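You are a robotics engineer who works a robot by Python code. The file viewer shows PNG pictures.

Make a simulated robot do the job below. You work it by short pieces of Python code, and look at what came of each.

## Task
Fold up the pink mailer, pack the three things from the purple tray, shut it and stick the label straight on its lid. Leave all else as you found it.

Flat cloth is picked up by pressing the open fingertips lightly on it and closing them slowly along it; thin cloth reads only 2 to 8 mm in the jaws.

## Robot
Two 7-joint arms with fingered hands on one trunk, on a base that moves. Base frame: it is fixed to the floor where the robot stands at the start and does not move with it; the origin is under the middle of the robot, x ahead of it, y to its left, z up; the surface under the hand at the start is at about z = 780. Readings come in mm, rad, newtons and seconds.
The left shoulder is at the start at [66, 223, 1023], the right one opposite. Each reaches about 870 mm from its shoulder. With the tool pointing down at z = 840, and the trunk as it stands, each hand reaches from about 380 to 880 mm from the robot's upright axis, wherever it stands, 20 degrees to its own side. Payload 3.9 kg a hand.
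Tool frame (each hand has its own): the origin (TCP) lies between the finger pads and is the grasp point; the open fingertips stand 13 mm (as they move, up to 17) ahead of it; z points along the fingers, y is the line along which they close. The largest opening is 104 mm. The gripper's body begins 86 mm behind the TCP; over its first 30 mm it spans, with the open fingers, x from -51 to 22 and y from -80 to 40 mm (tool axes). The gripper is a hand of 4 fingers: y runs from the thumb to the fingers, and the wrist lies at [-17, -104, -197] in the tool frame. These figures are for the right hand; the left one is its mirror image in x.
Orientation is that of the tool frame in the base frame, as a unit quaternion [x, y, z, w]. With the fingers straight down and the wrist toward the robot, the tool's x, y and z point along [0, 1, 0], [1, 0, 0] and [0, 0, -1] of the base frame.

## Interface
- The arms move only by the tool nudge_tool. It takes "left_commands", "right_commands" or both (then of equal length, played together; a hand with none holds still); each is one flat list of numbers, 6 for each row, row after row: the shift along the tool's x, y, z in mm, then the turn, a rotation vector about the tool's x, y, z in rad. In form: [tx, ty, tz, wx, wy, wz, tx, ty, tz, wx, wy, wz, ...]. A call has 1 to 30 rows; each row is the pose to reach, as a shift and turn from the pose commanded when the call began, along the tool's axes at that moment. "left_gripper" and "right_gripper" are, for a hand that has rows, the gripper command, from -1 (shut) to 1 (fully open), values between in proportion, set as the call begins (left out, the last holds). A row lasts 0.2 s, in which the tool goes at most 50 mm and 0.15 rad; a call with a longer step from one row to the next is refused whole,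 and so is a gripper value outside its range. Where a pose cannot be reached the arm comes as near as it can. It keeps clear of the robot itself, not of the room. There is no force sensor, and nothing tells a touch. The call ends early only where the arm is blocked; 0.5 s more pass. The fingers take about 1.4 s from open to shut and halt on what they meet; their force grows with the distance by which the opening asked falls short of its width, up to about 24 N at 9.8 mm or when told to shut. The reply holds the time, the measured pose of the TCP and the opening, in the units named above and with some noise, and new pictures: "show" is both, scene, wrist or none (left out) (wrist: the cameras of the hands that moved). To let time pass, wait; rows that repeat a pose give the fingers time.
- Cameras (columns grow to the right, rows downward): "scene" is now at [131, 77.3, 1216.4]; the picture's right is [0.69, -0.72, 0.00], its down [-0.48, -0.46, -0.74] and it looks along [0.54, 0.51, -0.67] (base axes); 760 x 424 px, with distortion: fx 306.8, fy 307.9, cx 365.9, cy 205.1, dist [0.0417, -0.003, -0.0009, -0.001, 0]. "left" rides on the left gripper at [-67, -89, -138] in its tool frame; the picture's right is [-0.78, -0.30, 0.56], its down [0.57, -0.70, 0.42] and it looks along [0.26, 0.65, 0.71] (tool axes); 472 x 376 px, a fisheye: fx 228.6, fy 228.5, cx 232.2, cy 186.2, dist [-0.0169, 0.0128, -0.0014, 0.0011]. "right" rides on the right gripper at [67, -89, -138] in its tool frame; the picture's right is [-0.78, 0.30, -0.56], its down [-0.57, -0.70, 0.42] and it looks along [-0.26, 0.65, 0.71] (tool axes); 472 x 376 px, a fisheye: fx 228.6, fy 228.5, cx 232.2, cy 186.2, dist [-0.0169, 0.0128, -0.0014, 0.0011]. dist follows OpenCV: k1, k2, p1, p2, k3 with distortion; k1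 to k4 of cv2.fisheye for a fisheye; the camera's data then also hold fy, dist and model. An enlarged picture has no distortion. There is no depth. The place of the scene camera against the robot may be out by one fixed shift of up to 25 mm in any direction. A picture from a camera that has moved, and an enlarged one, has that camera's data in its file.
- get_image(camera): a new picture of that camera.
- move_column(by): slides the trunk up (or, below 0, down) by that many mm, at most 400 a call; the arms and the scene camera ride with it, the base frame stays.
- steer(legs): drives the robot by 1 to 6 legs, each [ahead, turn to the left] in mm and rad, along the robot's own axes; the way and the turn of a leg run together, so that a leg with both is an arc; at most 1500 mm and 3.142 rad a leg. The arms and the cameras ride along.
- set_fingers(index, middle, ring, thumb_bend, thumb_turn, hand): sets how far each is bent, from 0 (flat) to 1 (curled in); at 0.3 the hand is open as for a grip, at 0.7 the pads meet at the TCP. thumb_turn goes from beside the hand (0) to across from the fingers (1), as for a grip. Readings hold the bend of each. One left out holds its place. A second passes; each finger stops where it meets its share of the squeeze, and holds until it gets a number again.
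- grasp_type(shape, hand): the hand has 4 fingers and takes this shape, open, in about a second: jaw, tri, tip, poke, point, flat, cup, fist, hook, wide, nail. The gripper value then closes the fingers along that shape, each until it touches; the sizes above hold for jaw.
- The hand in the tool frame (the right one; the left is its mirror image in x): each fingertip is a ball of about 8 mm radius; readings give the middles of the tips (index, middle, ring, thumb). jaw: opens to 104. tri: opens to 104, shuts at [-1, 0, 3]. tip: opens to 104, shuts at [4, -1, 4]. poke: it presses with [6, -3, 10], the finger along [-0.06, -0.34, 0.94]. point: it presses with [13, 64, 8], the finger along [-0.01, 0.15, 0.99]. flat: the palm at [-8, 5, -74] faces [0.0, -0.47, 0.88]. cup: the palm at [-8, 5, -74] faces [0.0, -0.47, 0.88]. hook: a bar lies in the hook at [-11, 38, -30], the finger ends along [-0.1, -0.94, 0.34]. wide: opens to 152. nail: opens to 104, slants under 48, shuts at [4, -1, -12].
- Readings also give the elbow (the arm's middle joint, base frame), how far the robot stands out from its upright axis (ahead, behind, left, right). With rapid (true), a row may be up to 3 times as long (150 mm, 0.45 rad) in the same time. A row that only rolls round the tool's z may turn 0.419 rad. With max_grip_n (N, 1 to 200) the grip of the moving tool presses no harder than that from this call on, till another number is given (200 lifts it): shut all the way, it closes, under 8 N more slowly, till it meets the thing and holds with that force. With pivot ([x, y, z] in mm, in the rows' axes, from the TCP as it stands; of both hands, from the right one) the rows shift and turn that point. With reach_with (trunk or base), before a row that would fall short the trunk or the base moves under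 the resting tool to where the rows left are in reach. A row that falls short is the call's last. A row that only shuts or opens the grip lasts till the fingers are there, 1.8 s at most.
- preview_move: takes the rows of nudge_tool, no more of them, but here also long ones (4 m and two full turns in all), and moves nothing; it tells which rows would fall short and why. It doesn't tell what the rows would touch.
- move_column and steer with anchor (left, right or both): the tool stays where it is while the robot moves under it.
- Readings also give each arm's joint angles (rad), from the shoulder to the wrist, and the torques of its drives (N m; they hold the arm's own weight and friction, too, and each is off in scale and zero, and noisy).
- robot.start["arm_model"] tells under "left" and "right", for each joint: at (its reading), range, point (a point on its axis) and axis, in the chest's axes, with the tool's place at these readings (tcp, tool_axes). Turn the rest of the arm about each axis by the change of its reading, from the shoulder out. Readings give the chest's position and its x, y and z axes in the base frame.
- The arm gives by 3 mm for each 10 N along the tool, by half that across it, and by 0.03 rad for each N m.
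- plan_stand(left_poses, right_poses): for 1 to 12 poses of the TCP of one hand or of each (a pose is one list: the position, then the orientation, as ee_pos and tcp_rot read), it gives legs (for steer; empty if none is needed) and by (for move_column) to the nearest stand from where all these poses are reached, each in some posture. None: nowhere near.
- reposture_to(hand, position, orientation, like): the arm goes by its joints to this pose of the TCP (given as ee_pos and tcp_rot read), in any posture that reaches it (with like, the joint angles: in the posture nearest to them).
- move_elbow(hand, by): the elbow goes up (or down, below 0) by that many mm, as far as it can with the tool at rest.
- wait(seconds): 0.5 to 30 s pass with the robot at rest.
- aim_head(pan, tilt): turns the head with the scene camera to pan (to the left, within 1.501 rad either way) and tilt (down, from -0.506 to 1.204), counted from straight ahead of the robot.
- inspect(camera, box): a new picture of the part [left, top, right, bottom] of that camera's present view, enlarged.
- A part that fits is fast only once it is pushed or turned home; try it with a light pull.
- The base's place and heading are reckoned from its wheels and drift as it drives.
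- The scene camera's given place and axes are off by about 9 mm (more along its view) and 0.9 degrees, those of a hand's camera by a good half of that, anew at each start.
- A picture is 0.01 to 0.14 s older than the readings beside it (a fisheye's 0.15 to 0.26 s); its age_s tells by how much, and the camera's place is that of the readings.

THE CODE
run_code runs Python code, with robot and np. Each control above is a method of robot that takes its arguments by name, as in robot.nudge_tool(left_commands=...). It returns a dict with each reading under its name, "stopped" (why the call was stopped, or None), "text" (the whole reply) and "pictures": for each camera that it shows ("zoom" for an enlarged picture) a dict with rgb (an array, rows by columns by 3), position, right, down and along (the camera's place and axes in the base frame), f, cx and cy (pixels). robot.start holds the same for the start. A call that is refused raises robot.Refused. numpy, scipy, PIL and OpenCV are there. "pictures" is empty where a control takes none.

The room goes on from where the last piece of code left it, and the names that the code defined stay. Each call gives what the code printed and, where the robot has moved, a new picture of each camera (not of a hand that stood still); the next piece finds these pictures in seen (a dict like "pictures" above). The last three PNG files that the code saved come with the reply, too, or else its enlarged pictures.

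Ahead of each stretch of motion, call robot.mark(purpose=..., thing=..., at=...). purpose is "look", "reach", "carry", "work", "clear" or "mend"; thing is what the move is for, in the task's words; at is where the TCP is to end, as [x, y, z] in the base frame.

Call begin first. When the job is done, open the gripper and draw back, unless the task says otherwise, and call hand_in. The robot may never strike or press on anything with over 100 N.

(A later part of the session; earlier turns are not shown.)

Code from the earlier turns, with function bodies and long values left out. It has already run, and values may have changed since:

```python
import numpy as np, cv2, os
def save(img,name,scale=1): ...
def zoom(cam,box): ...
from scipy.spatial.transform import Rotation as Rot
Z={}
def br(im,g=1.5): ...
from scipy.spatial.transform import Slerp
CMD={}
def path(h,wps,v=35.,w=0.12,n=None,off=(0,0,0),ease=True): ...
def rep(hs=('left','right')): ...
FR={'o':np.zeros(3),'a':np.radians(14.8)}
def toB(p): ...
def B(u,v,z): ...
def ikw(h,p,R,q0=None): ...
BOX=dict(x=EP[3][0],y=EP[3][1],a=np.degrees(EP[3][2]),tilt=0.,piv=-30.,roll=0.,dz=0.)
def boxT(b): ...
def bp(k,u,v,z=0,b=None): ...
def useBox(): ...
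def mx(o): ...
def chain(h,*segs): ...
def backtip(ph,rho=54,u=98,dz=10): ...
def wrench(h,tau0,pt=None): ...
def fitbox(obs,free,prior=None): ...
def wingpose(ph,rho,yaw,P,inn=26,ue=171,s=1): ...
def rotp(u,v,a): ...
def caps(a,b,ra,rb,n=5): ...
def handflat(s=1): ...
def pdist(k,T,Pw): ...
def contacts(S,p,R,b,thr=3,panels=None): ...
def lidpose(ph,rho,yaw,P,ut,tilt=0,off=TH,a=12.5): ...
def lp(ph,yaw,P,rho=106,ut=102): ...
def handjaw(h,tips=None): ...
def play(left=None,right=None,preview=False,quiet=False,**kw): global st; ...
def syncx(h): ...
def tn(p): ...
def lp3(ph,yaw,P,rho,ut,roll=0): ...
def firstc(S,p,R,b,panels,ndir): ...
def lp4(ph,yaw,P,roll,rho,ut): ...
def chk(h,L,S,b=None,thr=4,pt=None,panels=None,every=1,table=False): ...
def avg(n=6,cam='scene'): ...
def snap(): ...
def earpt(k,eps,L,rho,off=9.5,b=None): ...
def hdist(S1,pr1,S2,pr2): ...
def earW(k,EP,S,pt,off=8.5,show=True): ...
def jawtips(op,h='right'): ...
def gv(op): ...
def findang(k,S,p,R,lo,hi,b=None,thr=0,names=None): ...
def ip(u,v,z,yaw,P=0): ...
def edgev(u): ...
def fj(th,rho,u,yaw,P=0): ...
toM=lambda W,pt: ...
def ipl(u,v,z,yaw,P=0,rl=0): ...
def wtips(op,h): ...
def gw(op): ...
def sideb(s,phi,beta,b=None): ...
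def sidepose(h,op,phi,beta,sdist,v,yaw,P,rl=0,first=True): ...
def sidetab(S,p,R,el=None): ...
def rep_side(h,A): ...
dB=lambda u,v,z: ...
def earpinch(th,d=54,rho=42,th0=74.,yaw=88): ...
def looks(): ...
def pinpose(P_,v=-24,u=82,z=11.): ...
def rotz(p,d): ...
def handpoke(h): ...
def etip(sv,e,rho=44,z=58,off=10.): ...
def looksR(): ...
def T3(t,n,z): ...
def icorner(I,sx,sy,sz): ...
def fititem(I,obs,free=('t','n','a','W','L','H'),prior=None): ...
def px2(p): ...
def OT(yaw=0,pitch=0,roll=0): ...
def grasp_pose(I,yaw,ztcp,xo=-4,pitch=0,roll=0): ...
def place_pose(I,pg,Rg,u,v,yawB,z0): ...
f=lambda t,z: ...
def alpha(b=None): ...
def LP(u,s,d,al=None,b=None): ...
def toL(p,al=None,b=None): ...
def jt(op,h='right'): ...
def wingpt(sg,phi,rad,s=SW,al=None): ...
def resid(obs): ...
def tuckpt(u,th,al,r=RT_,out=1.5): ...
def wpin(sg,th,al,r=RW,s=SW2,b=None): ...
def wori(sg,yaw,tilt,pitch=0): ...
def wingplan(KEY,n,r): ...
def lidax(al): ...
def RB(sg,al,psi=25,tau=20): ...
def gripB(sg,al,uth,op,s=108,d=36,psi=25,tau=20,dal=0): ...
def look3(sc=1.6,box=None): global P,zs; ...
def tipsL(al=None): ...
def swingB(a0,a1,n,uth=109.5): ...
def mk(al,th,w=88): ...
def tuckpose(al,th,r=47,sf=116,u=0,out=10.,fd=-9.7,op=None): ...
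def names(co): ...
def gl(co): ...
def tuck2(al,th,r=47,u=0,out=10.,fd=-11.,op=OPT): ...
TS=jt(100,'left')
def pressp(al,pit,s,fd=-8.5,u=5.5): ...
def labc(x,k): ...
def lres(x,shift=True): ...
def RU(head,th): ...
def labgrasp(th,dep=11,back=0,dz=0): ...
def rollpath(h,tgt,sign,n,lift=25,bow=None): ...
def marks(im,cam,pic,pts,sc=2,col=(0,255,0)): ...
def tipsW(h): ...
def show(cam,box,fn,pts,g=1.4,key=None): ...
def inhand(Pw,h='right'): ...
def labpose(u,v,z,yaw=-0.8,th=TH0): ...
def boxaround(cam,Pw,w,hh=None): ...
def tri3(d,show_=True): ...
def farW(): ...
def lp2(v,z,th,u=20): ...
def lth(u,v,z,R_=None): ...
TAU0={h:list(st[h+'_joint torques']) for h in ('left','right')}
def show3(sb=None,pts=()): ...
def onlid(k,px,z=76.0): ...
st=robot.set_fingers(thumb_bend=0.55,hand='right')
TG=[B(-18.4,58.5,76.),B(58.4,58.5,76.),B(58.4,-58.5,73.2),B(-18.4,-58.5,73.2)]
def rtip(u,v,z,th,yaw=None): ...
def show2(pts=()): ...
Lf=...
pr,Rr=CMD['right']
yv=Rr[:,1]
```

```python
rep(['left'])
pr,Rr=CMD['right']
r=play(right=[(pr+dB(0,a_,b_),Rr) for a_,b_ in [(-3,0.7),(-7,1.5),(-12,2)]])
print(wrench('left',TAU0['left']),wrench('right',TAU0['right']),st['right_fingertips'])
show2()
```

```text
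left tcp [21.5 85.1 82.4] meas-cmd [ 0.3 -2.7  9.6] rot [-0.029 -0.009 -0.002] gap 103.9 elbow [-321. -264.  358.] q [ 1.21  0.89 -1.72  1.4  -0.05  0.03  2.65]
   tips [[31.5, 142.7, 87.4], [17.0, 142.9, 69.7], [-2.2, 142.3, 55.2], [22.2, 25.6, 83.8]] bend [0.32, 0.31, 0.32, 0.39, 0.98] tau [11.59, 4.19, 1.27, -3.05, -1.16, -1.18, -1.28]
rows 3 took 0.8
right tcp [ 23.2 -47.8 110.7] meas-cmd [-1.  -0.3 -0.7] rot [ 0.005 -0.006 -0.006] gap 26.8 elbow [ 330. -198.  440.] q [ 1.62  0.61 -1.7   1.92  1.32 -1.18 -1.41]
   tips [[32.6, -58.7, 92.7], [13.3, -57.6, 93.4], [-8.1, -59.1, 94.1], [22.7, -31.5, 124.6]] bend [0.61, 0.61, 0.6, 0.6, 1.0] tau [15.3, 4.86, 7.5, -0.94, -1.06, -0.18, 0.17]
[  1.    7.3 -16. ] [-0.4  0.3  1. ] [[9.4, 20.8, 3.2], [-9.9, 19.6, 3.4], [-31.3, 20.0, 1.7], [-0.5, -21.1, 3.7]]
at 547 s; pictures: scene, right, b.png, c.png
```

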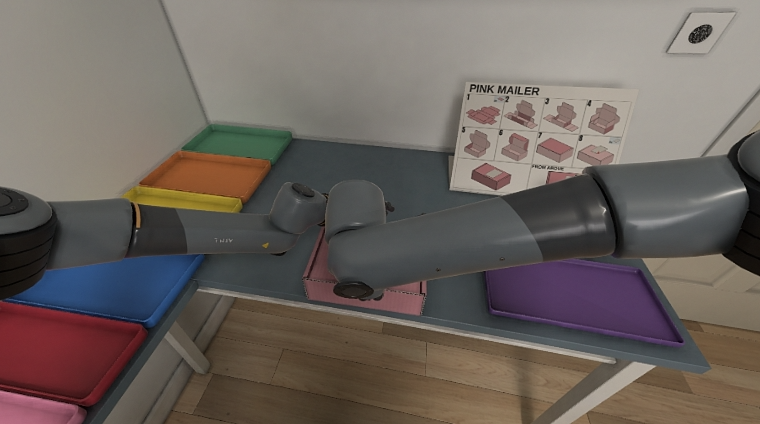

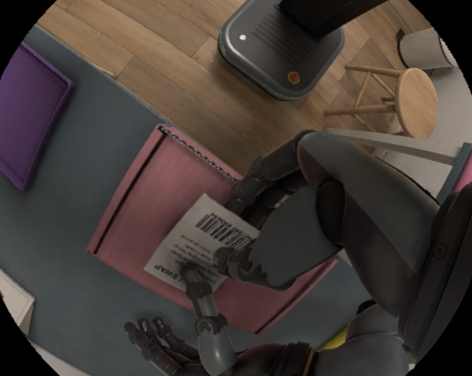

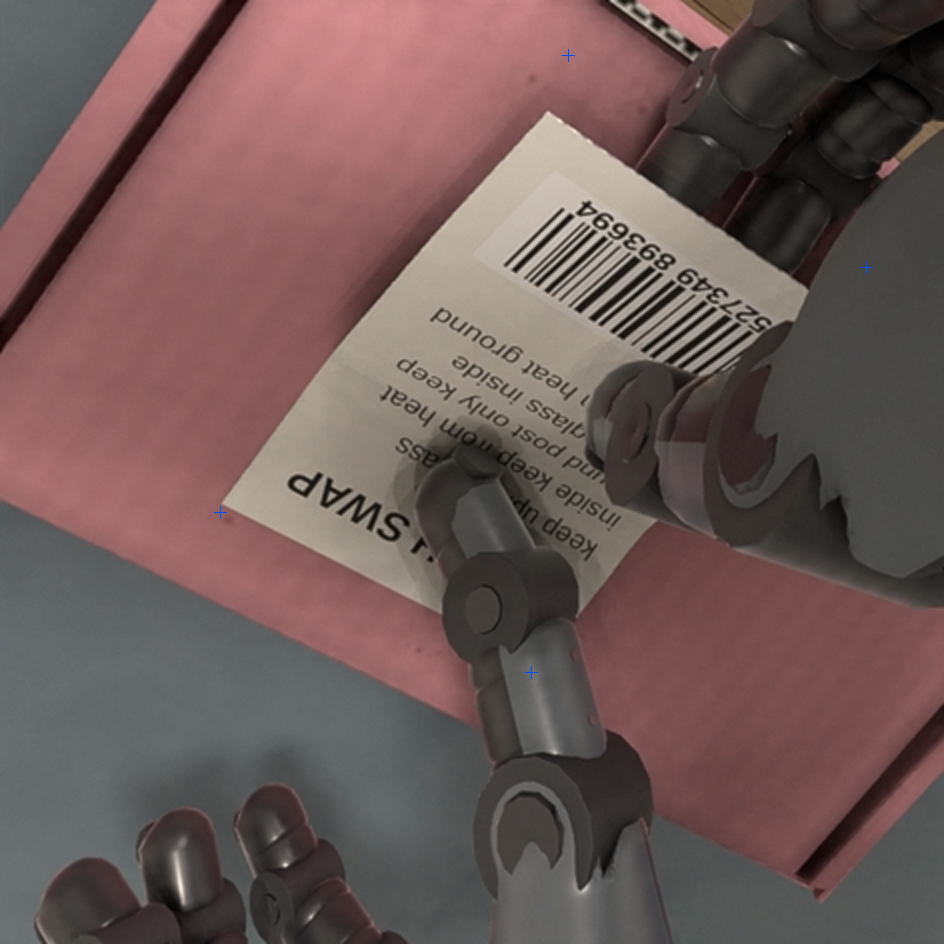

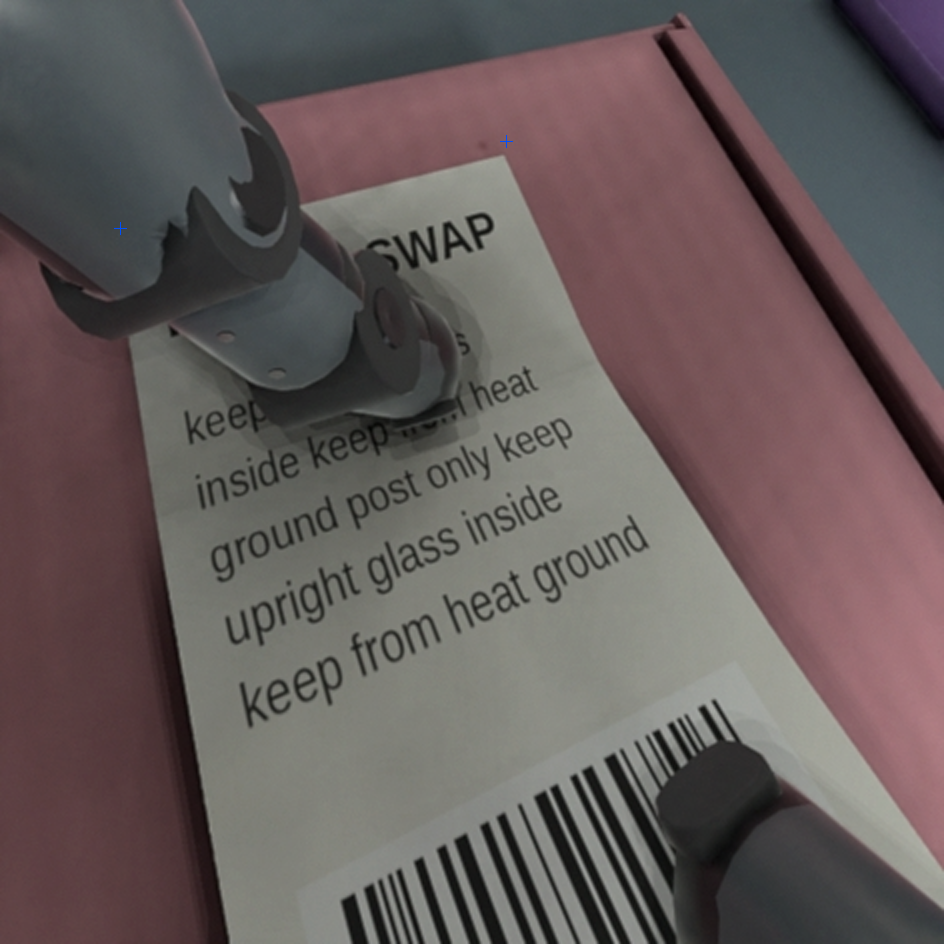

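```python
pr,Rr=CMD['right']
Ra=[(pr+dB(0,a_,b_),Rr) for a_,b_ in [(-5,0.5),(-13,1),(-24,1.5),(-37,2),(-50,2)]]
robot.mark(purpose='clear',thing="the label",at=[float(x) for x in Ra[-1][0]])
r=play(right=Ra)
print(wrench('left',TAU0['left']))
def show2(pts=(),c0=(22,0,76)):
    for cam,box,fn,g_ in [('right',boxaround('right',B(*c0),70),'b.png',1.3),('left',boxaround('left',B(25,10,80),85),'c.png',1.2)]:
        z_=zoom(cam,box); Z[cam[0]]=z_; im=cv2.resize(br(z_['rgb'],g_),None,fx=2,fy=2,interpolation=cv2.INTER_CUBIC)
        marks(im,cam,z_,pts); marks(im,cam,z_,TG,col=(0,80,255)); save(im,fn)
show2()
```

```text
rows 5 took 1.5
right tcp [ 23.7 -97.  113.8] meas-cmd [-0.5  0.5  0.4] rot [ 0.005 -0.006 -0.006] gap 26.9 elbow [ 333. -201.  447.] q [ 1.64  0.64 -1.71  2.08  1.27 -1.2  -1.26]
   tips [[33.1, -107.9, 95.8], [13.8, -106.9, 96.5], [-7.6, -108.3, 97.2], [23.2, -80.7, 127.7]] bend [0.61, 0.61, 0.6, 0.6, 1.0] tau [13.93, 3.52, 8.15, -0.54, -0.88, -0.11, 0.13]
[  0.6   5.5 -16.1]
at 548 s; pictures: scene, right, b.png, c.png
```

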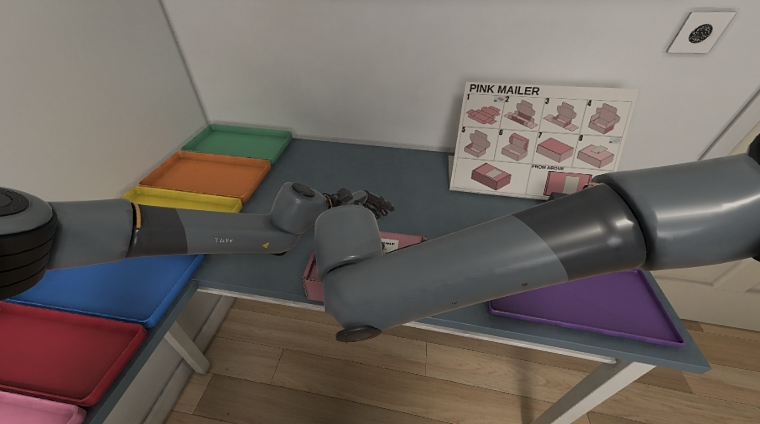

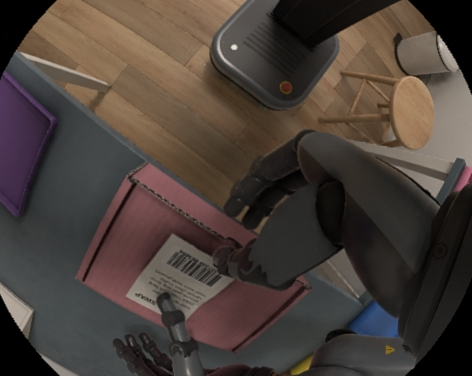

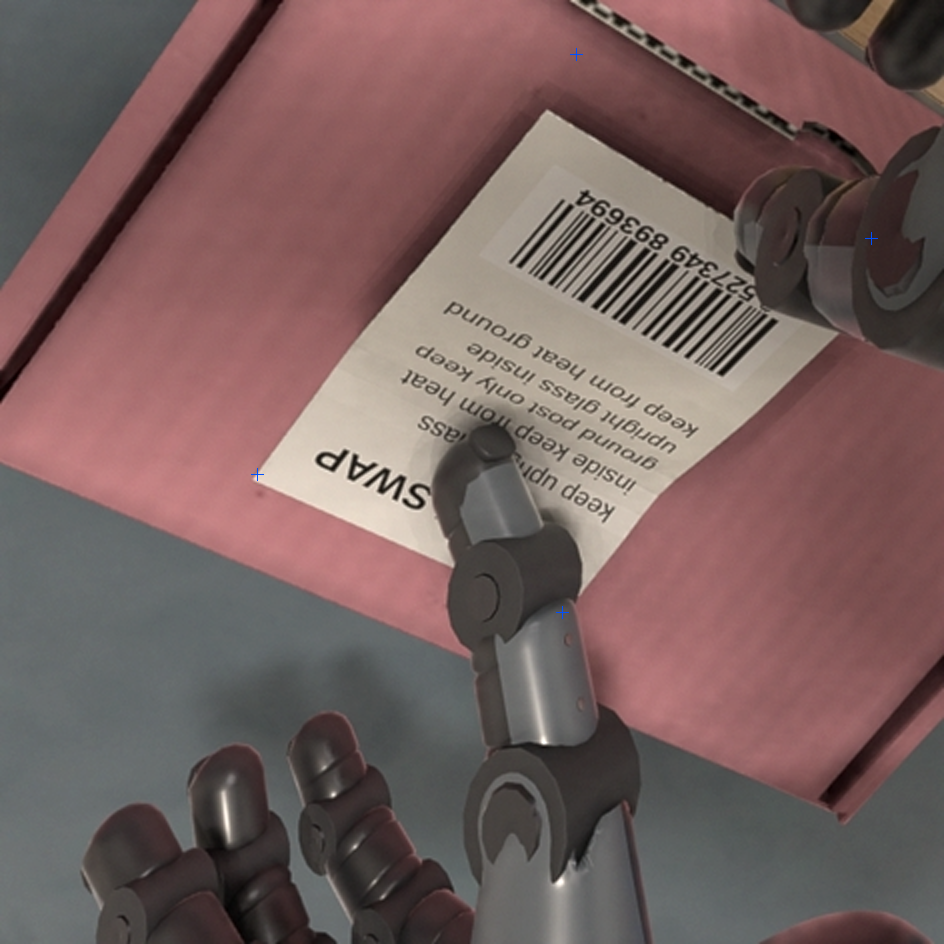

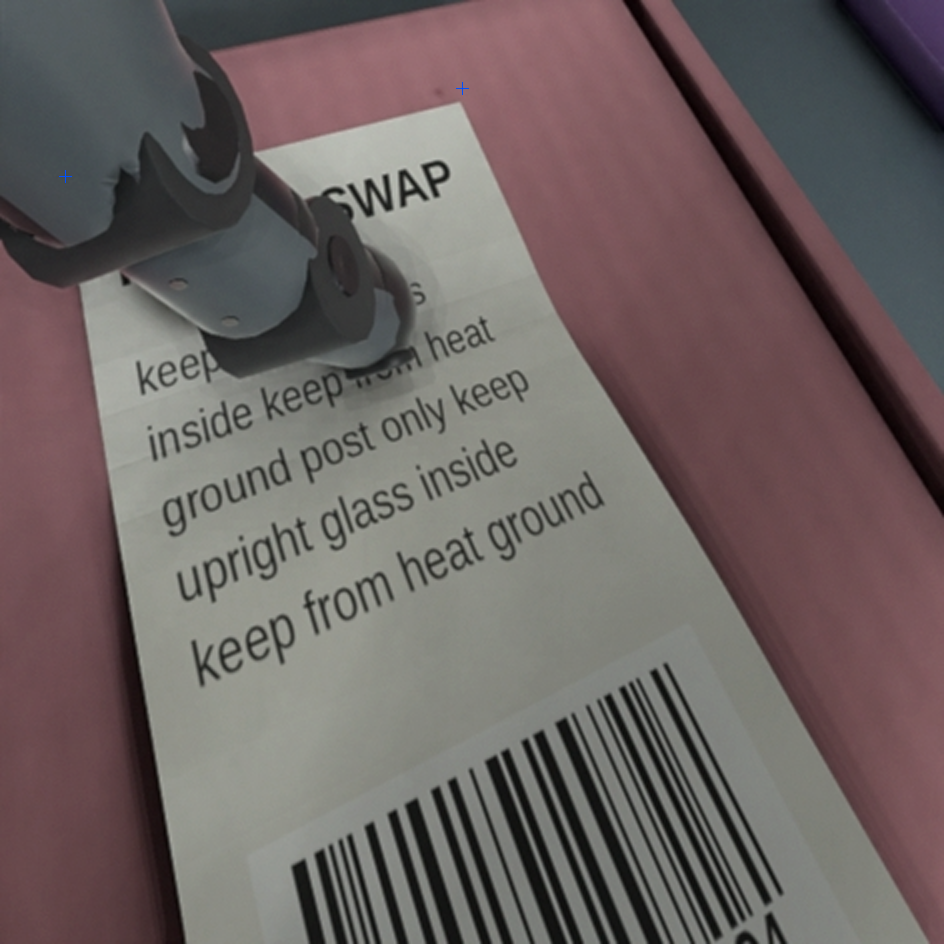

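```python
TT=np.array(st['right_fingertips'][3]); RP=CMD['right'][1]
def rth(u,v,z): return (B(u,v,z)-RP@TT,RP)
Ra=path('right',[rth(16,-98,112),rth(8,-97,70),rth(5,-92,54),rth(5,-87,50)],n=6)
def zl(v): return 78.3+(v-26)*0.035
Lf=[lth(21,28,76)]+[lth(20,27,78)]*4+[lth(19,v_,zl(v_)) for v_ in (23,15,5,-6,-17,-28,-38,-46,-51)]
SR=handjaw('right',st['right_fingertips'])
chk('right',Ra,SR,thr=8,table=False,panels=['F','lid'])
print([np.round(toB(Ra[-1][0]+Ra[-1][1]@np.array(t))) for t in st['right_fingertips']], 'table edge v at u=5:',round(toB(T3(tn(B(5,-75,0))[0],314.5,0))[1],1))
for u_,v_ in [(19,-51),(47,-52),(-11,-52)]:
    x=lth(u_,v_,80); q,e,er,el=ikw('left',*x); print(u_,v_,hdist(SR,Ra[-1],handjaw('left',TS),x),round(e,1),np.round(q,2),np.round(toB(el)),{k:v[0] for k,v in contacts(handjaw('left',st['left_fingertips']),*x,BOX,10).items()})
play(left=Lf,right=Ra,preview=True)
```

```text
0 [  20 -109  106] e0 q4 2.10 el [ 339 -203  418] {}
1 [  16 -114   95] e0 q4 2.09 el [ 335 -202  408] {}
2 [  13 -114   79] e0 q4 2.05 el [ 332 -202  392] {}
3 [   9 -114   61] e0 q4 2.02 el [ 328 -203  374] {}
4 [   6 -111   45] e0 q4 1.97 el [ 325 -205  359] {'thumb-F': 7.2}
5 [   6 -103   36] e0 q4 1.93 el [ 324 -207  349] {'thumb-F': -0.2}
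[array([  15., -114.,   18.]), array([  -4., -113.,   19.]), array([ -26., -115.,   20.]), array([  5., -87.,  50.])] table edge v at u=5: -70.6
19 -51 (24, 'wrist', 'cam') 0.0 [ 0.69  0.97 -1.12  1.87  0.57 -0.42  1.61] [-368. -348.  274.] {('index', 'lid'): -0.1, ('index', 'Bk'): 5.0, ('middle', 'Bk'): -2.7, ('middle', 'lid'): -8.9, ('ring', 'lid'): -9.6, ('ring', 'Bk'): -1.0, ('thumb', 'lid'): -5.6, ('thumb', 'tuck'): 9.9}
47 -52 (19, 'wrist', 'wrist') 0.0 [ 0.67  0.88 -1.1   1.85  0.52 -0.49  1.61] [-351. -342.  255.] {('index', 'lid'): -0.1, ('index', 'Bk'): 5.6, ('middle', 'Bk'): -1.8, ('middle', 'lid'): -8.9, ('ring', 'lid'): -9.6, ('ring', 'Bk'): -0.0, ('thumb', 'lid'): -5.6, ('thumb', 'tuck'): 9.0}
-11 -52 (30, 'thumb', 'thumb') 0.0 [ 0.71  1.06 -1.16  1.88  0.62 -0.35  1.6 ] [-384. -356.  294.] {('index', 'lid'): -0.1, ('index', 'Bk'): 5.6, ('middle', 'Bk'): -1.8, ('middle', 'lid'): -8.9, ('ring', 'lid'): -9.6, ('ring', 'Bk'): -0.0, ('thumb', 'lid'): -5.6, ('thumb', 'tuck'): 9.0}
14 rows; every row is in reach
at 548 s; pictures: scene
```

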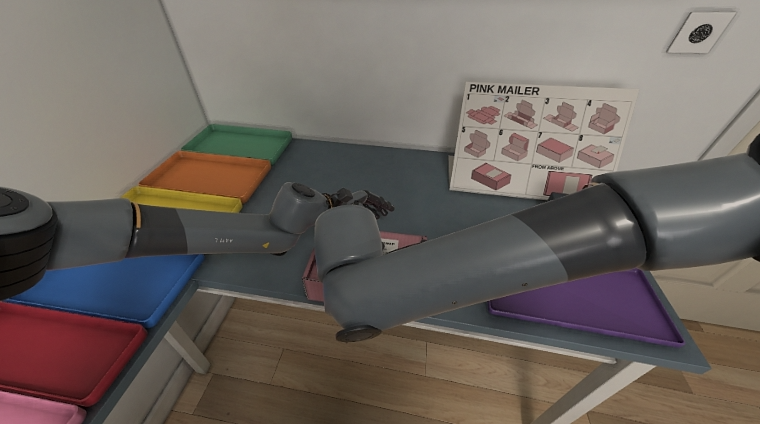

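```python
RP=RU(FR['a']+np.radians(30),28); TT=jt(10)[3]
def rth(u,v,z): return (B(u,v,z)-RP@TT,RP)
pr,Rr=CMD['right']; S_=Slerp([0,1],Rot.from_matrix([Rr,RP]))
Ra=chain('right',([(pr+dB(-3,-12,-22),S_(0.45).as_matrix()),(rth(4,-97,54)[0],RP),rth(3,-88,52)],dict(v=22,w=0.11)),([rth(3,-52,52)],dict(n=5)))
RS2=wori(-1,2,48,-22)
pl,Rl=CMD['left']; S2=Slerp([0,1],Rot.from_matrix([Rl,RS2]))
Lf=[lth(21,27,79),lth(21,26,87),lth(21,27,96,S2(0.15).as_matrix()),lth(20.5,32,102,S2(0.4).as_matrix()),lth(20,39,104,S2(0.65).as_matrix()),lth(19.5,47,104,S2(0.88).as_matrix()),lth(19,55,103,RS2),lth(19,60,102,RS2)]
SR=handjaw('right',jt(10))
chk('right',Ra[:-4],SR,thr=8,panels=['F','lid'])
print([np.round(toB(Ra[-1][0]+Ra[-1][1]@t)) for t in jt(10)],sorted([(int(toB(Ra[-1][0]+RP@c_)[2]-r_),int(toB(Ra[-1][0]+RP@c_)[1])) for _,c_,r_ in SR])[:4])
for u_,v_ in [(19,-51),(47,-52),(-11,-52),(47,48),(-11,48)]:
    x=lth(u_,v_+32,80,RS2); q,e,er,el=ikw('left',*x); x0=lth(u_,v_,80,RS2)
    print(u_,v_,hdist(SR,Ra[-1],handjaw('left',TS),x),round(e,1),np.round(q,2),np.round(toB(el)),{k:v[0] for k,v in contacts(handjaw('left',TS),*x0,BOX,14).items()})
print(min(hdist(SR,a_,handjaw('left',TS),b_) for a_,b_ in zip(Ra,Lf+[Lf[-1]]*10)))
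play(left=Lf,right=Ra,preview=True)
```

```text
0 [  23 -102  109] e0 q4 2.12 el [ 351 -206  414] {}
1 [  22 -107  101] e0 q4 2.15 el [ 360 -209  398] {}
2 [  21 -110   91] e0 q4 2.18 el [ 372 -214  377] {}
3 [  19 -109   75] e0 q4 2.18 el [ 383 -222  351] {}
4 [  15 -107   57] e0 q4 2.15 el [ 391 -232  325] {}
5 [  10 -105   45] e0 q4 2.13 el [ 396 -239  309] {}
6 [  8 -96  41] e0 q4 2.09 el [ 395 -240  308] {'thumb-F': 0.8}
7 [  8 -90  41] e0 q4 2.08 el [ 394 -239  309] {'index-F': 2.3, 'thumb-F': -5.2}
[array([ 15., -58.,  28.]), array([ -1., -68.,  28.]), array([-16., -80.,  29.]), array([  3., -52.,  52.])] [(11, -106), (11, -106), (13, -96), (15, -86)]
19 -51 (26, 'thumb', 'thumb') 0.0 [ 0.39  0.74 -0.83  1.78 -0.01 -0.35  1.57] [-332. -395.  193.] {('thumb', 'lid'): -5.3, ('thumb', 'tuck'): 12.4}
47 -52 (7, 'wrist', 'cam') 0.0 [ 0.4   0.66 -0.85  1.77 -0.05 -0.4   1.56] [-314. -388.  182.] {('thumb', 'lid'): -5.2, ('thumb', 'tuck'): 11.4}
-11 -52 (26, 'thumb', 'thumb') 0.0 [ 0.37  0.82 -0.82  1.8   0.03 -0.29  1.57] [-351. -404.  206.] {('thumb', 'lid'): -5.2, ('thumb', 'tuck'): 11.4}
47 48 (90, 'flange', 'cam') 0.0 [ 0.69  0.57 -0.94  1.36  0.14 -0.24  1.54] [-277. -314.  216.] {('thumb', 'lid'): -7.9}
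-11 48 (115, 'flange', 'cam') 0.0 [ 0.69  0.72 -0.97  1.4   0.21 -0.15  1.56] [-315. -324.  235.] {('thumb', 'lid'): -7.9}
(86, 'wrist', 'cam')
12 rows; every row is in reach
at 548 s; pictures: scene
```

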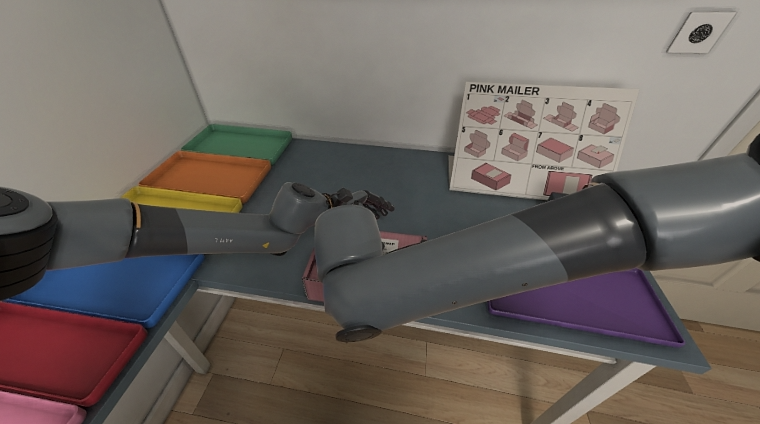

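```python
RP=RU(FR['a']+np.radians(38),28)
S_=Slerp([0,1],Rot.from_matrix([Rr,RP]))
Ra=chain('right',([(pr+dB(-3,-12,-20),S_(0.45).as_matrix()),(rth(3,-98,60)[0],RP),rth(1,-88,58)],dict(v=22,w=0.12)),([rth(1,-53,58)],dict(n=6)))
RS2=wori(-1,2,48,-20); S2=Slerp([0,1],Rot.from_matrix([Rl,RS2]))
Lf=[lth(21,27,79),lth(21,26,87),lth(21,27,96,S2(0.15).as_matrix()),lth(20.5,32,102,S2(0.4).as_matrix()),lth(20,39,104,S2(0.65).as_matrix()),lth(19.5,47,104,S2(0.88).as_matrix()),lth(19,55,103,RS2),lth(19,60,102,RS2)]
print([np.round(toB(Ra[-1][0]+Ra[-1][1]@t)) for t in jt(10)],hdist(SR,Ra[-1],handjaw('left',TS),lth(47,-20,80,RS2)))
robot.mark(purpose='mend',thing="the pink mailer",at=[float(x) for x in Ra[-1][0]])
r=play(left=Lf,right=Ra,right_gripper=gv(10),max_grip_n=200)
TAU0['left']=list(st['left_joint torques'])
Z['s']=zoom('scene',[295,205,445,320]); save(br(Z['s']['rgb'],1.3),'a.png',2)
Z['l']=zoom('left',[90,200,400,376]) if False else zoom('left',[150,215,370,376]); save(br(Z['l']['rgb'],1.3),'c.png',2)
```

```text
[array([ 14., -58.,  34.]), array([ -1., -69.,  34.]), array([-14., -84.,  35.]), array([  1., -53.,  58.])] (16, 'wrist', 'cam')
rows 14 took 3.8
left tcp [ 14.7 114.1 123.4] meas-cmd [-1.5 -0.7  0.1] rot [ 0.001  0.003 -0.002] gap 99.9 elbow [-336. -300.  288.] q [ 0.88  0.86 -1.25  1.44 -0.41 -0.15  2.44]
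   tips [[23.0, 166.3, 148.8], [7.5, 172.2, 133.2], [-12.6, 175.9, 120.4], [18.2, 60.3, 102.6]] bend [0.32, 0.31, 0.32, 0.13, 0.98] tau [17.95, 4.27, 6.52, 3.8, -0.18, -0.22, -0.01]
right tcp [  8.4 -59.8  47.1] meas-cmd [ 1.8  0.4 -0.2] rot [-0.005 -0.006 -0.002] gap 12.1 elbow [ 366. -207.  418.] q [ 1.53  0.71 -1.97  2.03  0.76 -0.78 -1.72]
   tips [[16.1, -57.0, 33.4], [1.6, -68.2, 33.8], [-12.7, -83.6, 35.1], [3.6, -52.2, 59.1]] bend [0.66, 0.66, 0.66, 0.64, 1.0] tau [13.18, 3.78, 7.03, 0.6, -0.89, 0.02, 0.18]
at 552 s; pictures: scene, right, left, a.png, c.png
```

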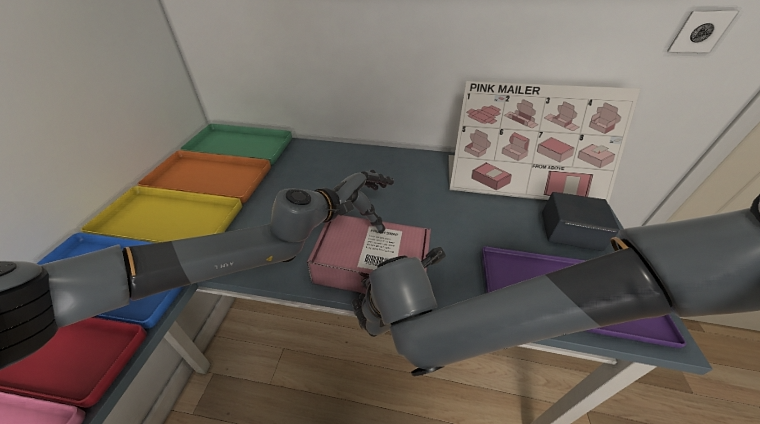

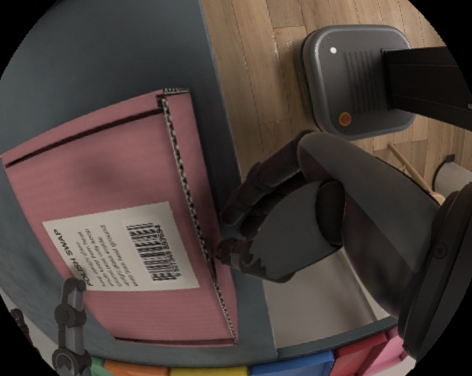

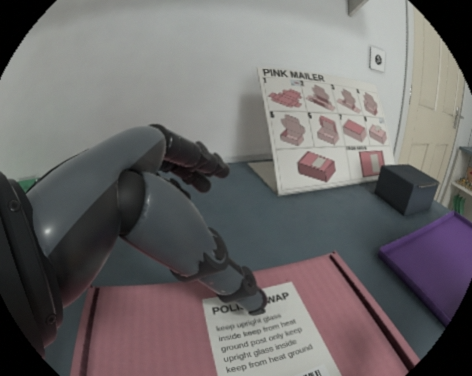

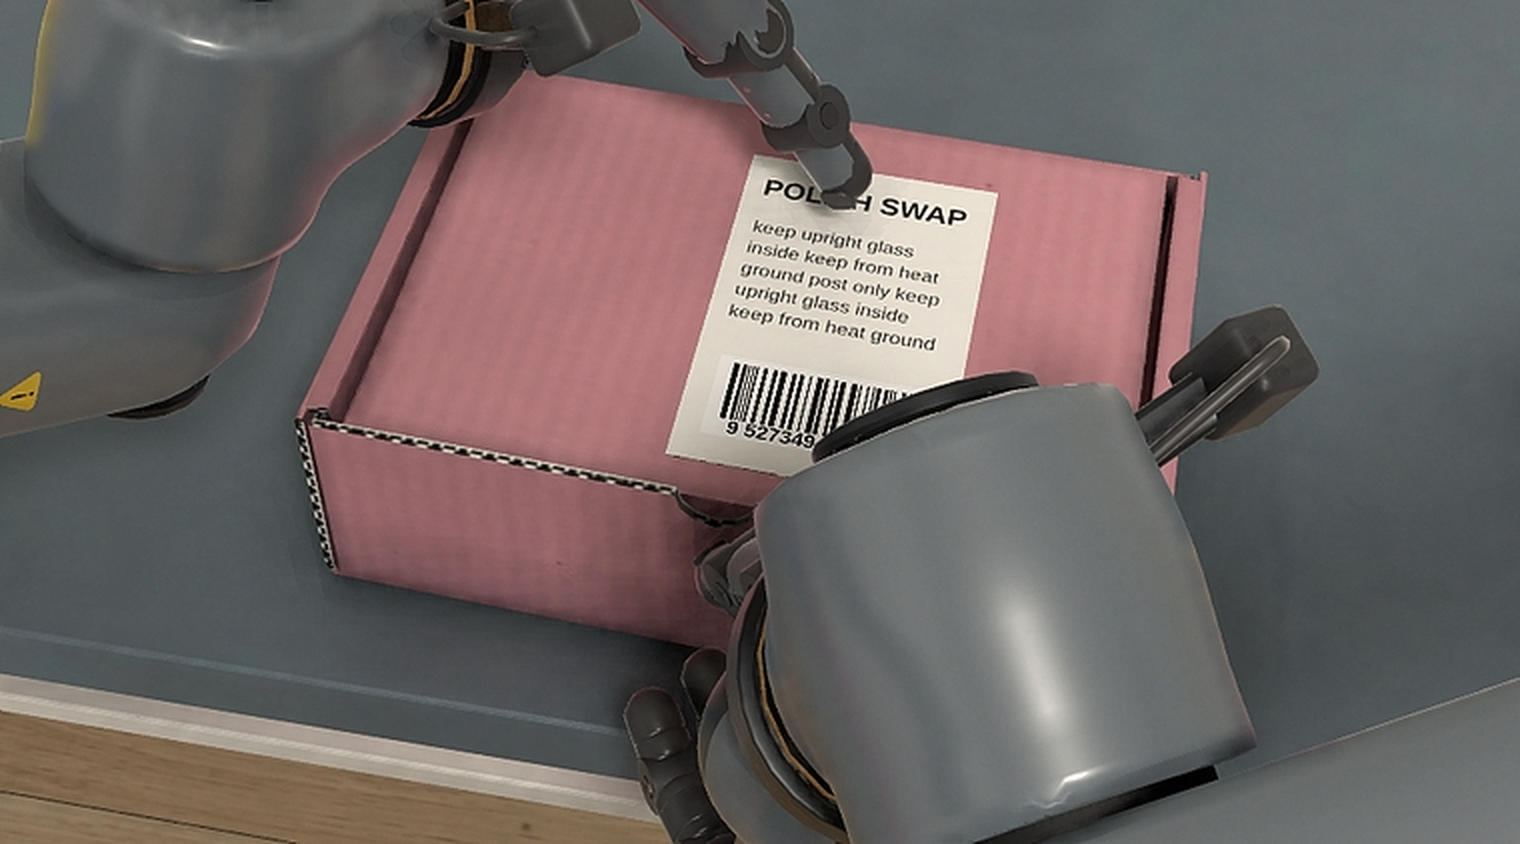

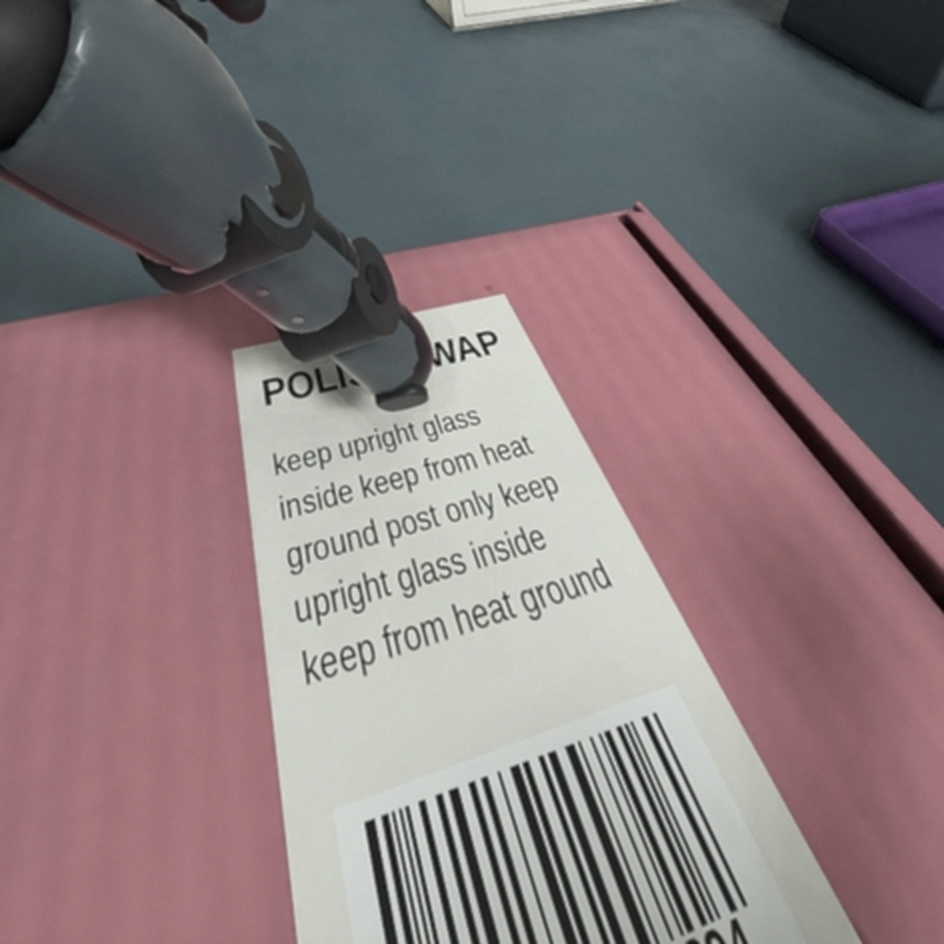

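```python
obs=[('scene',Z['s'],2,{('F',-115.6,-74.3,-1.5):(335,574),('F',-115.6,-146.4,-1.5):(313,426),('oR',191.8,75.8,-1.5):(1207,173),('oL',-191.8,-75.3,-1.5):(296,418),('lid',107.8,148,-1.5):(1171,177),('F',-10.5,-146.4,-1.5):(677,495)})]
fitbox(obs,['x','y','a']); resid(obs); useBox()
print('front corners',tn(bp('F',-115.6,-74.3)),tn(bp('F',115.6,-74.3)))
TG=[B(-18.4,58.5,76.),B(58.4,58.5,76.),B(58.4,-58.5,73.2),B(-18.4,-58.5,73.2)]
print('scene: BL',onlid('s',(753,155),75.7),'BR',onlid('s',(996,193),75.7),'FL',onlid('s',(666,452),73),'R edge',onlid('s',(965,372),74),'near edge',onlid('s',(785,476),73),'lid back',onlid('s',(560,78)),onlid('s',(1165,168)),'lid right',onlid('s',(1170,180)),onlid('s',(1141,400),73.5))
print('left: BL',onlid('l',(232,350),75.7),'BR',onlid('l',(504,294),75.7),'L',onlid('l',(297,940),73.5),'R',onlid('l',(860,940),73.5),'lid back',onlid('l',(0,324)),onlid('l',(615,212)),'lid right',onlid('l',(618,217)),onlid('l',(944,607),73.5))
rep()
```

```text
{'x': 328.8, 'y': 394.2, 'a': 11.3} origin in frame [ 0.8 33. ] rms 0.84
scene {('F', -115.6, -74.3, -1.5): [5, 1], ('F', -115.6, -146.4, -1.5): [-5, 0], ('oR', 191.8, 75.8, -1.5): [2, 2], ('oL', -191.8, -75.3, -1.5): [-1, -1], ('lid', 107.8, 148, -1.5): [0, -5], ('F', -10.5, -146.4, -1.5): [-2, 3]}
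front corners [-417.648  350.666] [-186.845  337.132]
scene: BL [-19.   53.1] BR [56.9 54.2] FL [-17.2 -60.8] R edge [ 58.4 -15.2] near edge [ 16.3 -61.2] lid back [-87.2  72.5] [106.   76.3] lid right [108.   71.5] [107.9 -13.5]
left: BL [-17.7  54.3] BR [58.3 54.8] L [-16.9 -33.2] R [ 58.8 -50.1] lid back [-77.1  74.7] [107.9  75.5] lid right [107.5  73.4] [108.2 -24.8]
left tcp [  8.5  81.8 123.4] meas-cmd [-1.4 -0.8  0.1] rot [ 0.     0.003 -0.002] gap 99.9 elbow [-314. -355.  288.] q [ 0.88  0.86 -1.25  1.44 -0.41 -0.15  2.44]
   tips [[13.4, 134.5, 148.8], [-2.6, 139.4, 133.2], [-22.9, 141.7, 120.4], [15.6, 28.4, 102.6]] bend [0.32, 0.31, 0.32, 0.13, 0.98] tau [17.95, 4.27, 6.52, 3.8, -0.18, -0.22, -0.01]
right tcp [ 13.8 -92.   47.1] meas-cmd [ 1.8  0.6 -0.2] rot [-0.005 -0.007 -0.002] gap 12.1 elbow [ 380. -215.  418.] q [ 1.53  0.71 -1.97  2.03  0.76 -0.78 -1.72]
   tips [[21.3, -88.8, 33.4], [7.6, -100.9, 33.8], [-5.6, -117.2, 35.1], [8.5, -84.8, 59.1]] bend [0.66, 0.66, 0.66, 0.64, 1.0] tau [13.18, 3.78, 7.03, 0.6, -0.89, 0.02, 0.18]
at 552 s; pictures: none, as the robot has not moved
```

```python
RS2=CMD['left'][1]
def zl(v): return 77.6+(v-10)*0.04
Lf=[lth(18.5,22,96,RS2),lth(20.5,15,88,RS2),lth(21,12,82,RS2),lth(21,11,78,RS2)]+[lth(21,v_,zl(v_),RS2) for v_ in (9,3,-6,-16,-26,-36,-45,-51)]
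print(min(hdist(SR,CMD['right'],handjaw('left',TS),x) for x in Lf),{k:v[0] for k,v in contacts(handjaw('left',TS),*lth(21,-51,81,RS2),BOX,14).items()})
robot.mark(purpose='work',thing="the label",at=[float(x) for x in Lf[-1][0]])
r=play(left=Lf)
print(wrench('left',TAU0['left']))
Z['s']=zoom('scene',[295,205,445,320]); im=cv2.resize(br(Z['s']['rgb'],1.3),None,fx=2,fy=2,interpolation=cv2.INTER_CUBIC); save(marks(im,'scene',Z['s'],TG,col=(0,80,255)),'a.png')
Z['r']=zoom('right',[20,150,240,340]); im=cv2.resize(br(Z['r']['rgb'],1.3),None,fx=2,fy=2,interpolation=cv2.INTER_CUBIC); save(im,'b.png')
Z['l']=zoom('left',[170,205,350,350]); save(br(Z['l']['rgb'],1.3),'c.png',2)
```

```text
(21, 'thumb', 'thumb') {('ring', 'lid'): 12.0, ('thumb', 'lid'): -4.3, ('thumb', 'tuck'): 12.8}
rows 12 took 2.8
left tcp [ 14.3   3.1 100. ] meas-cmd [-0.2 -0.3  3.5] rot [-0.008 -0.003  0.002] gap 121.2 elbow [-342. -402.  268.] q [ 0.67  0.96 -1.18  1.71 -0.48 -0.28  2.39]
   tips [[18.9, 56.1, 125.0], [3.0, 60.7, 109.3], [-17.2, 62.9, 96.3], [20.4, -50.9, 80.1]] bend [0.32, 0.31, 0.32, 0.08, 0.98] tau [9.74, 4.57, 2.97, 3.35, -0.65, 0.0, -0.71]
[-3.6 -9.5 -6.1]
at 559 s; pictures: scene, right, left, a.png, b.png, c.png
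```

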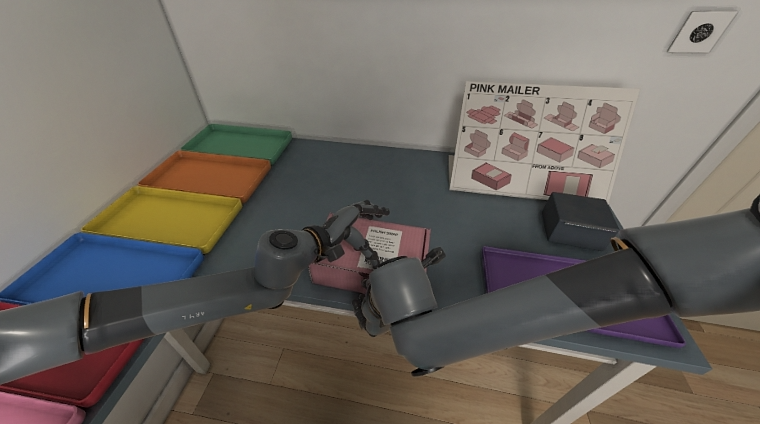

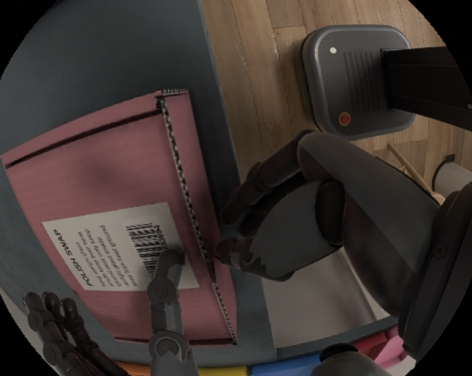

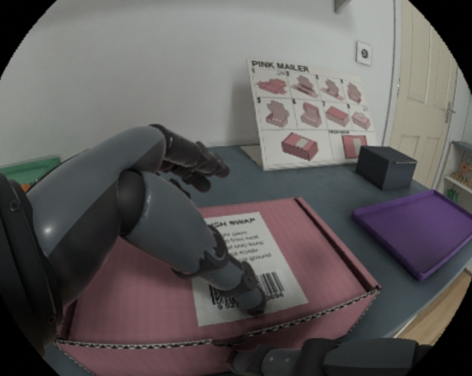

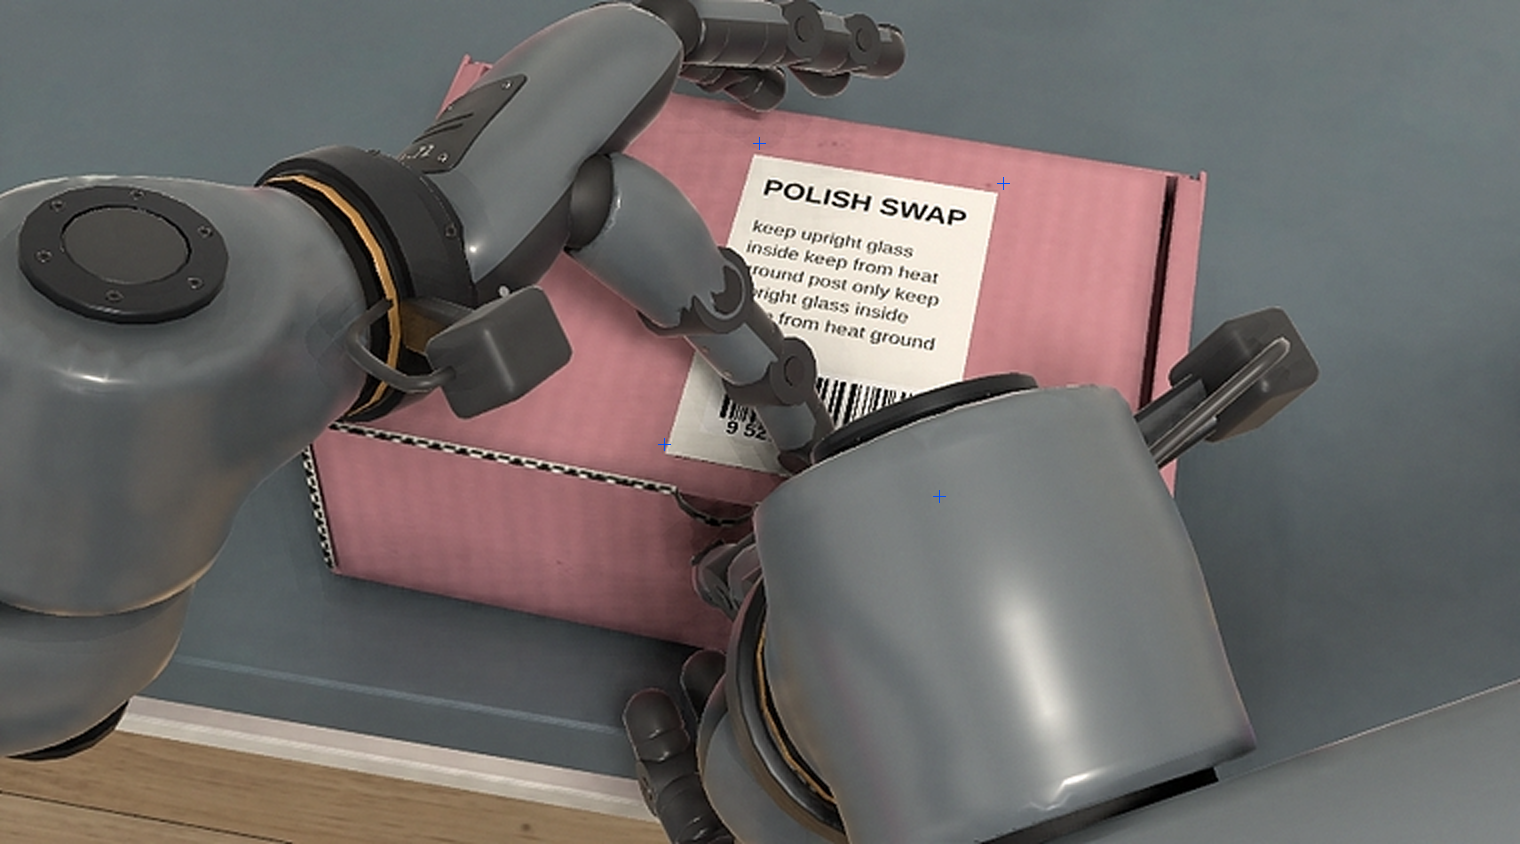

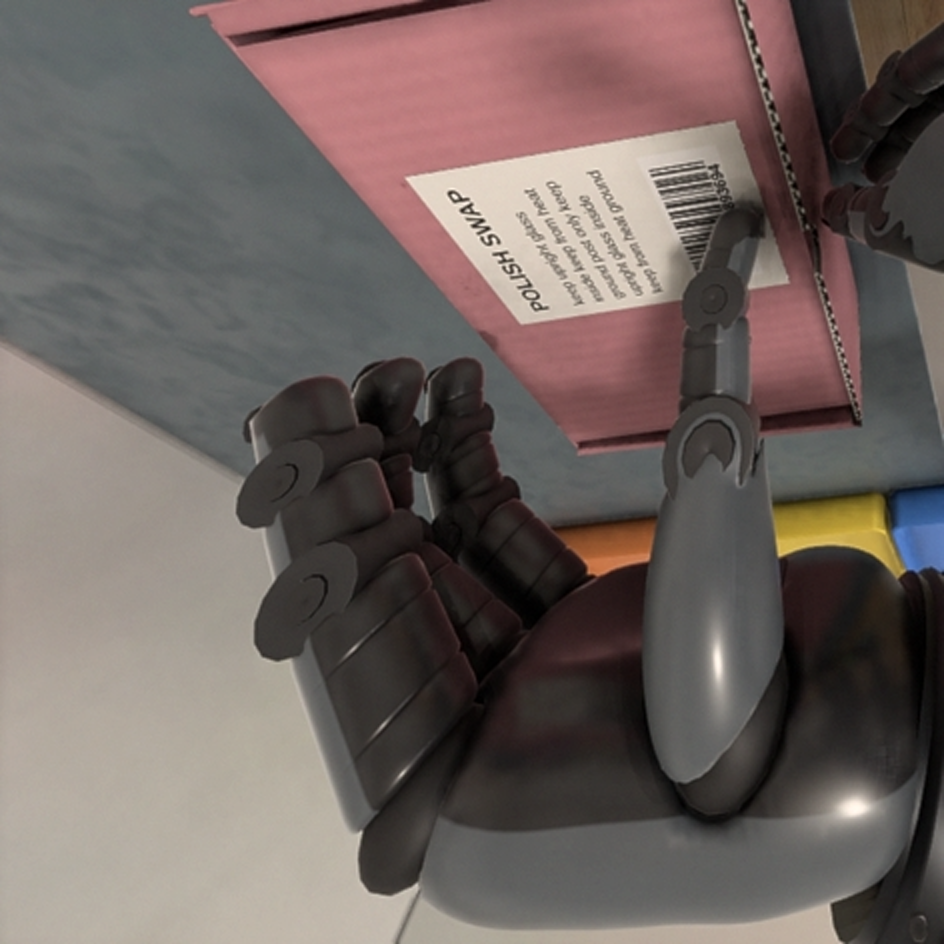

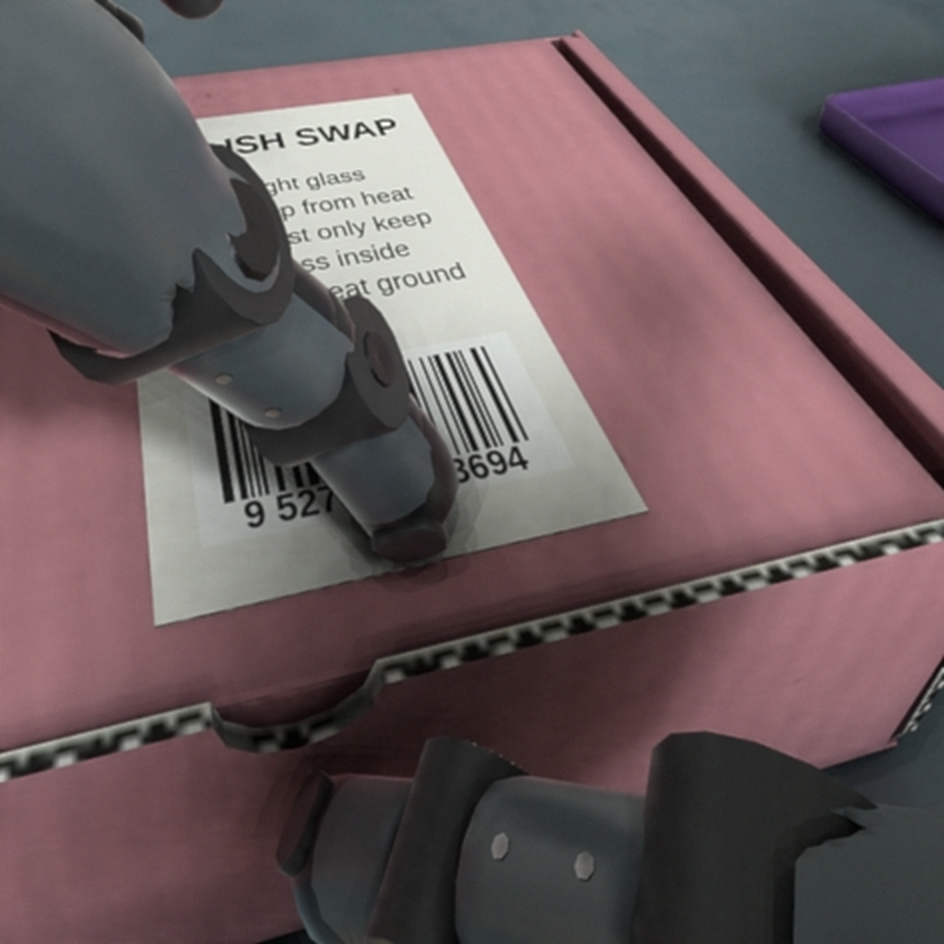

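```python
loop=[(29,-51),(40,-51),(48,-49),(49.5,-40),(49.5,-26),(49.5,-10),(49.5,6),(49.5,22),(49.5,36),(47.5,45),(38,46.5),(24,46.5),(10,46.5),(-2,46.5),(-9,43),(-10,32),(-10,17),(-10,1),(-10,-15),(-10,-30),(-9.5,-43),(-7,-51),(2,-52),(10,-52)]
Lf=[lth(u_,v_,zl(v_)+0.3,RS2) for u_,v_ in loop]
print(min(hdist(SR,CMD['right'],handjaw('left',TS),x) for x in Lf))
robot.mark(purpose='work',thing="the label",at=[float(x) for x in Lf[-1][0]])
r=play(left=Lf)
print(wrench('left',TAU0['left']))
Z['s']=zoom('scene',[295,205,445,320]); im=cv2.resize(br(Z['s']['rgb'],1.3),None,fx=2,fy=2,interpolation=cv2.INTER_CUBIC); save(marks(im,'scene',Z['s'],TG,col=(0,80,255)),'a.png')
Z['l']=zoom('left',[170,205,350,350]); save(br(Z['l']['rgb'],1.3),'c.png',2)
```

```text
(19, 'wrist', 'cam')
rows 24 took 9.7
left tcp [ 2.6  0.4 97.7] meas-cmd [-1. -2.  1.] rot [-0.003  0.003 -0.   ] gap 122.1 elbow [-344. -411.  262.] q [ 0.62  0.96 -1.13  1.71 -0.48 -0.25  2.35]
   tips [[7.4, 53.2, 122.9], [-8.6, 58.0, 107.3], [-28.9, 60.2, 94.4], [7.6, -57.3, 77.9]] bend [0.32, 0.31, 0.32, 0.17, 0.98] tau [13.07, 3.96, 4.85, 5.16, -0.5, 0.02, -0.23]
[-2.5 -9.8 -0.9]
at 567 s; pictures: scene, left, a.png, c.png
```

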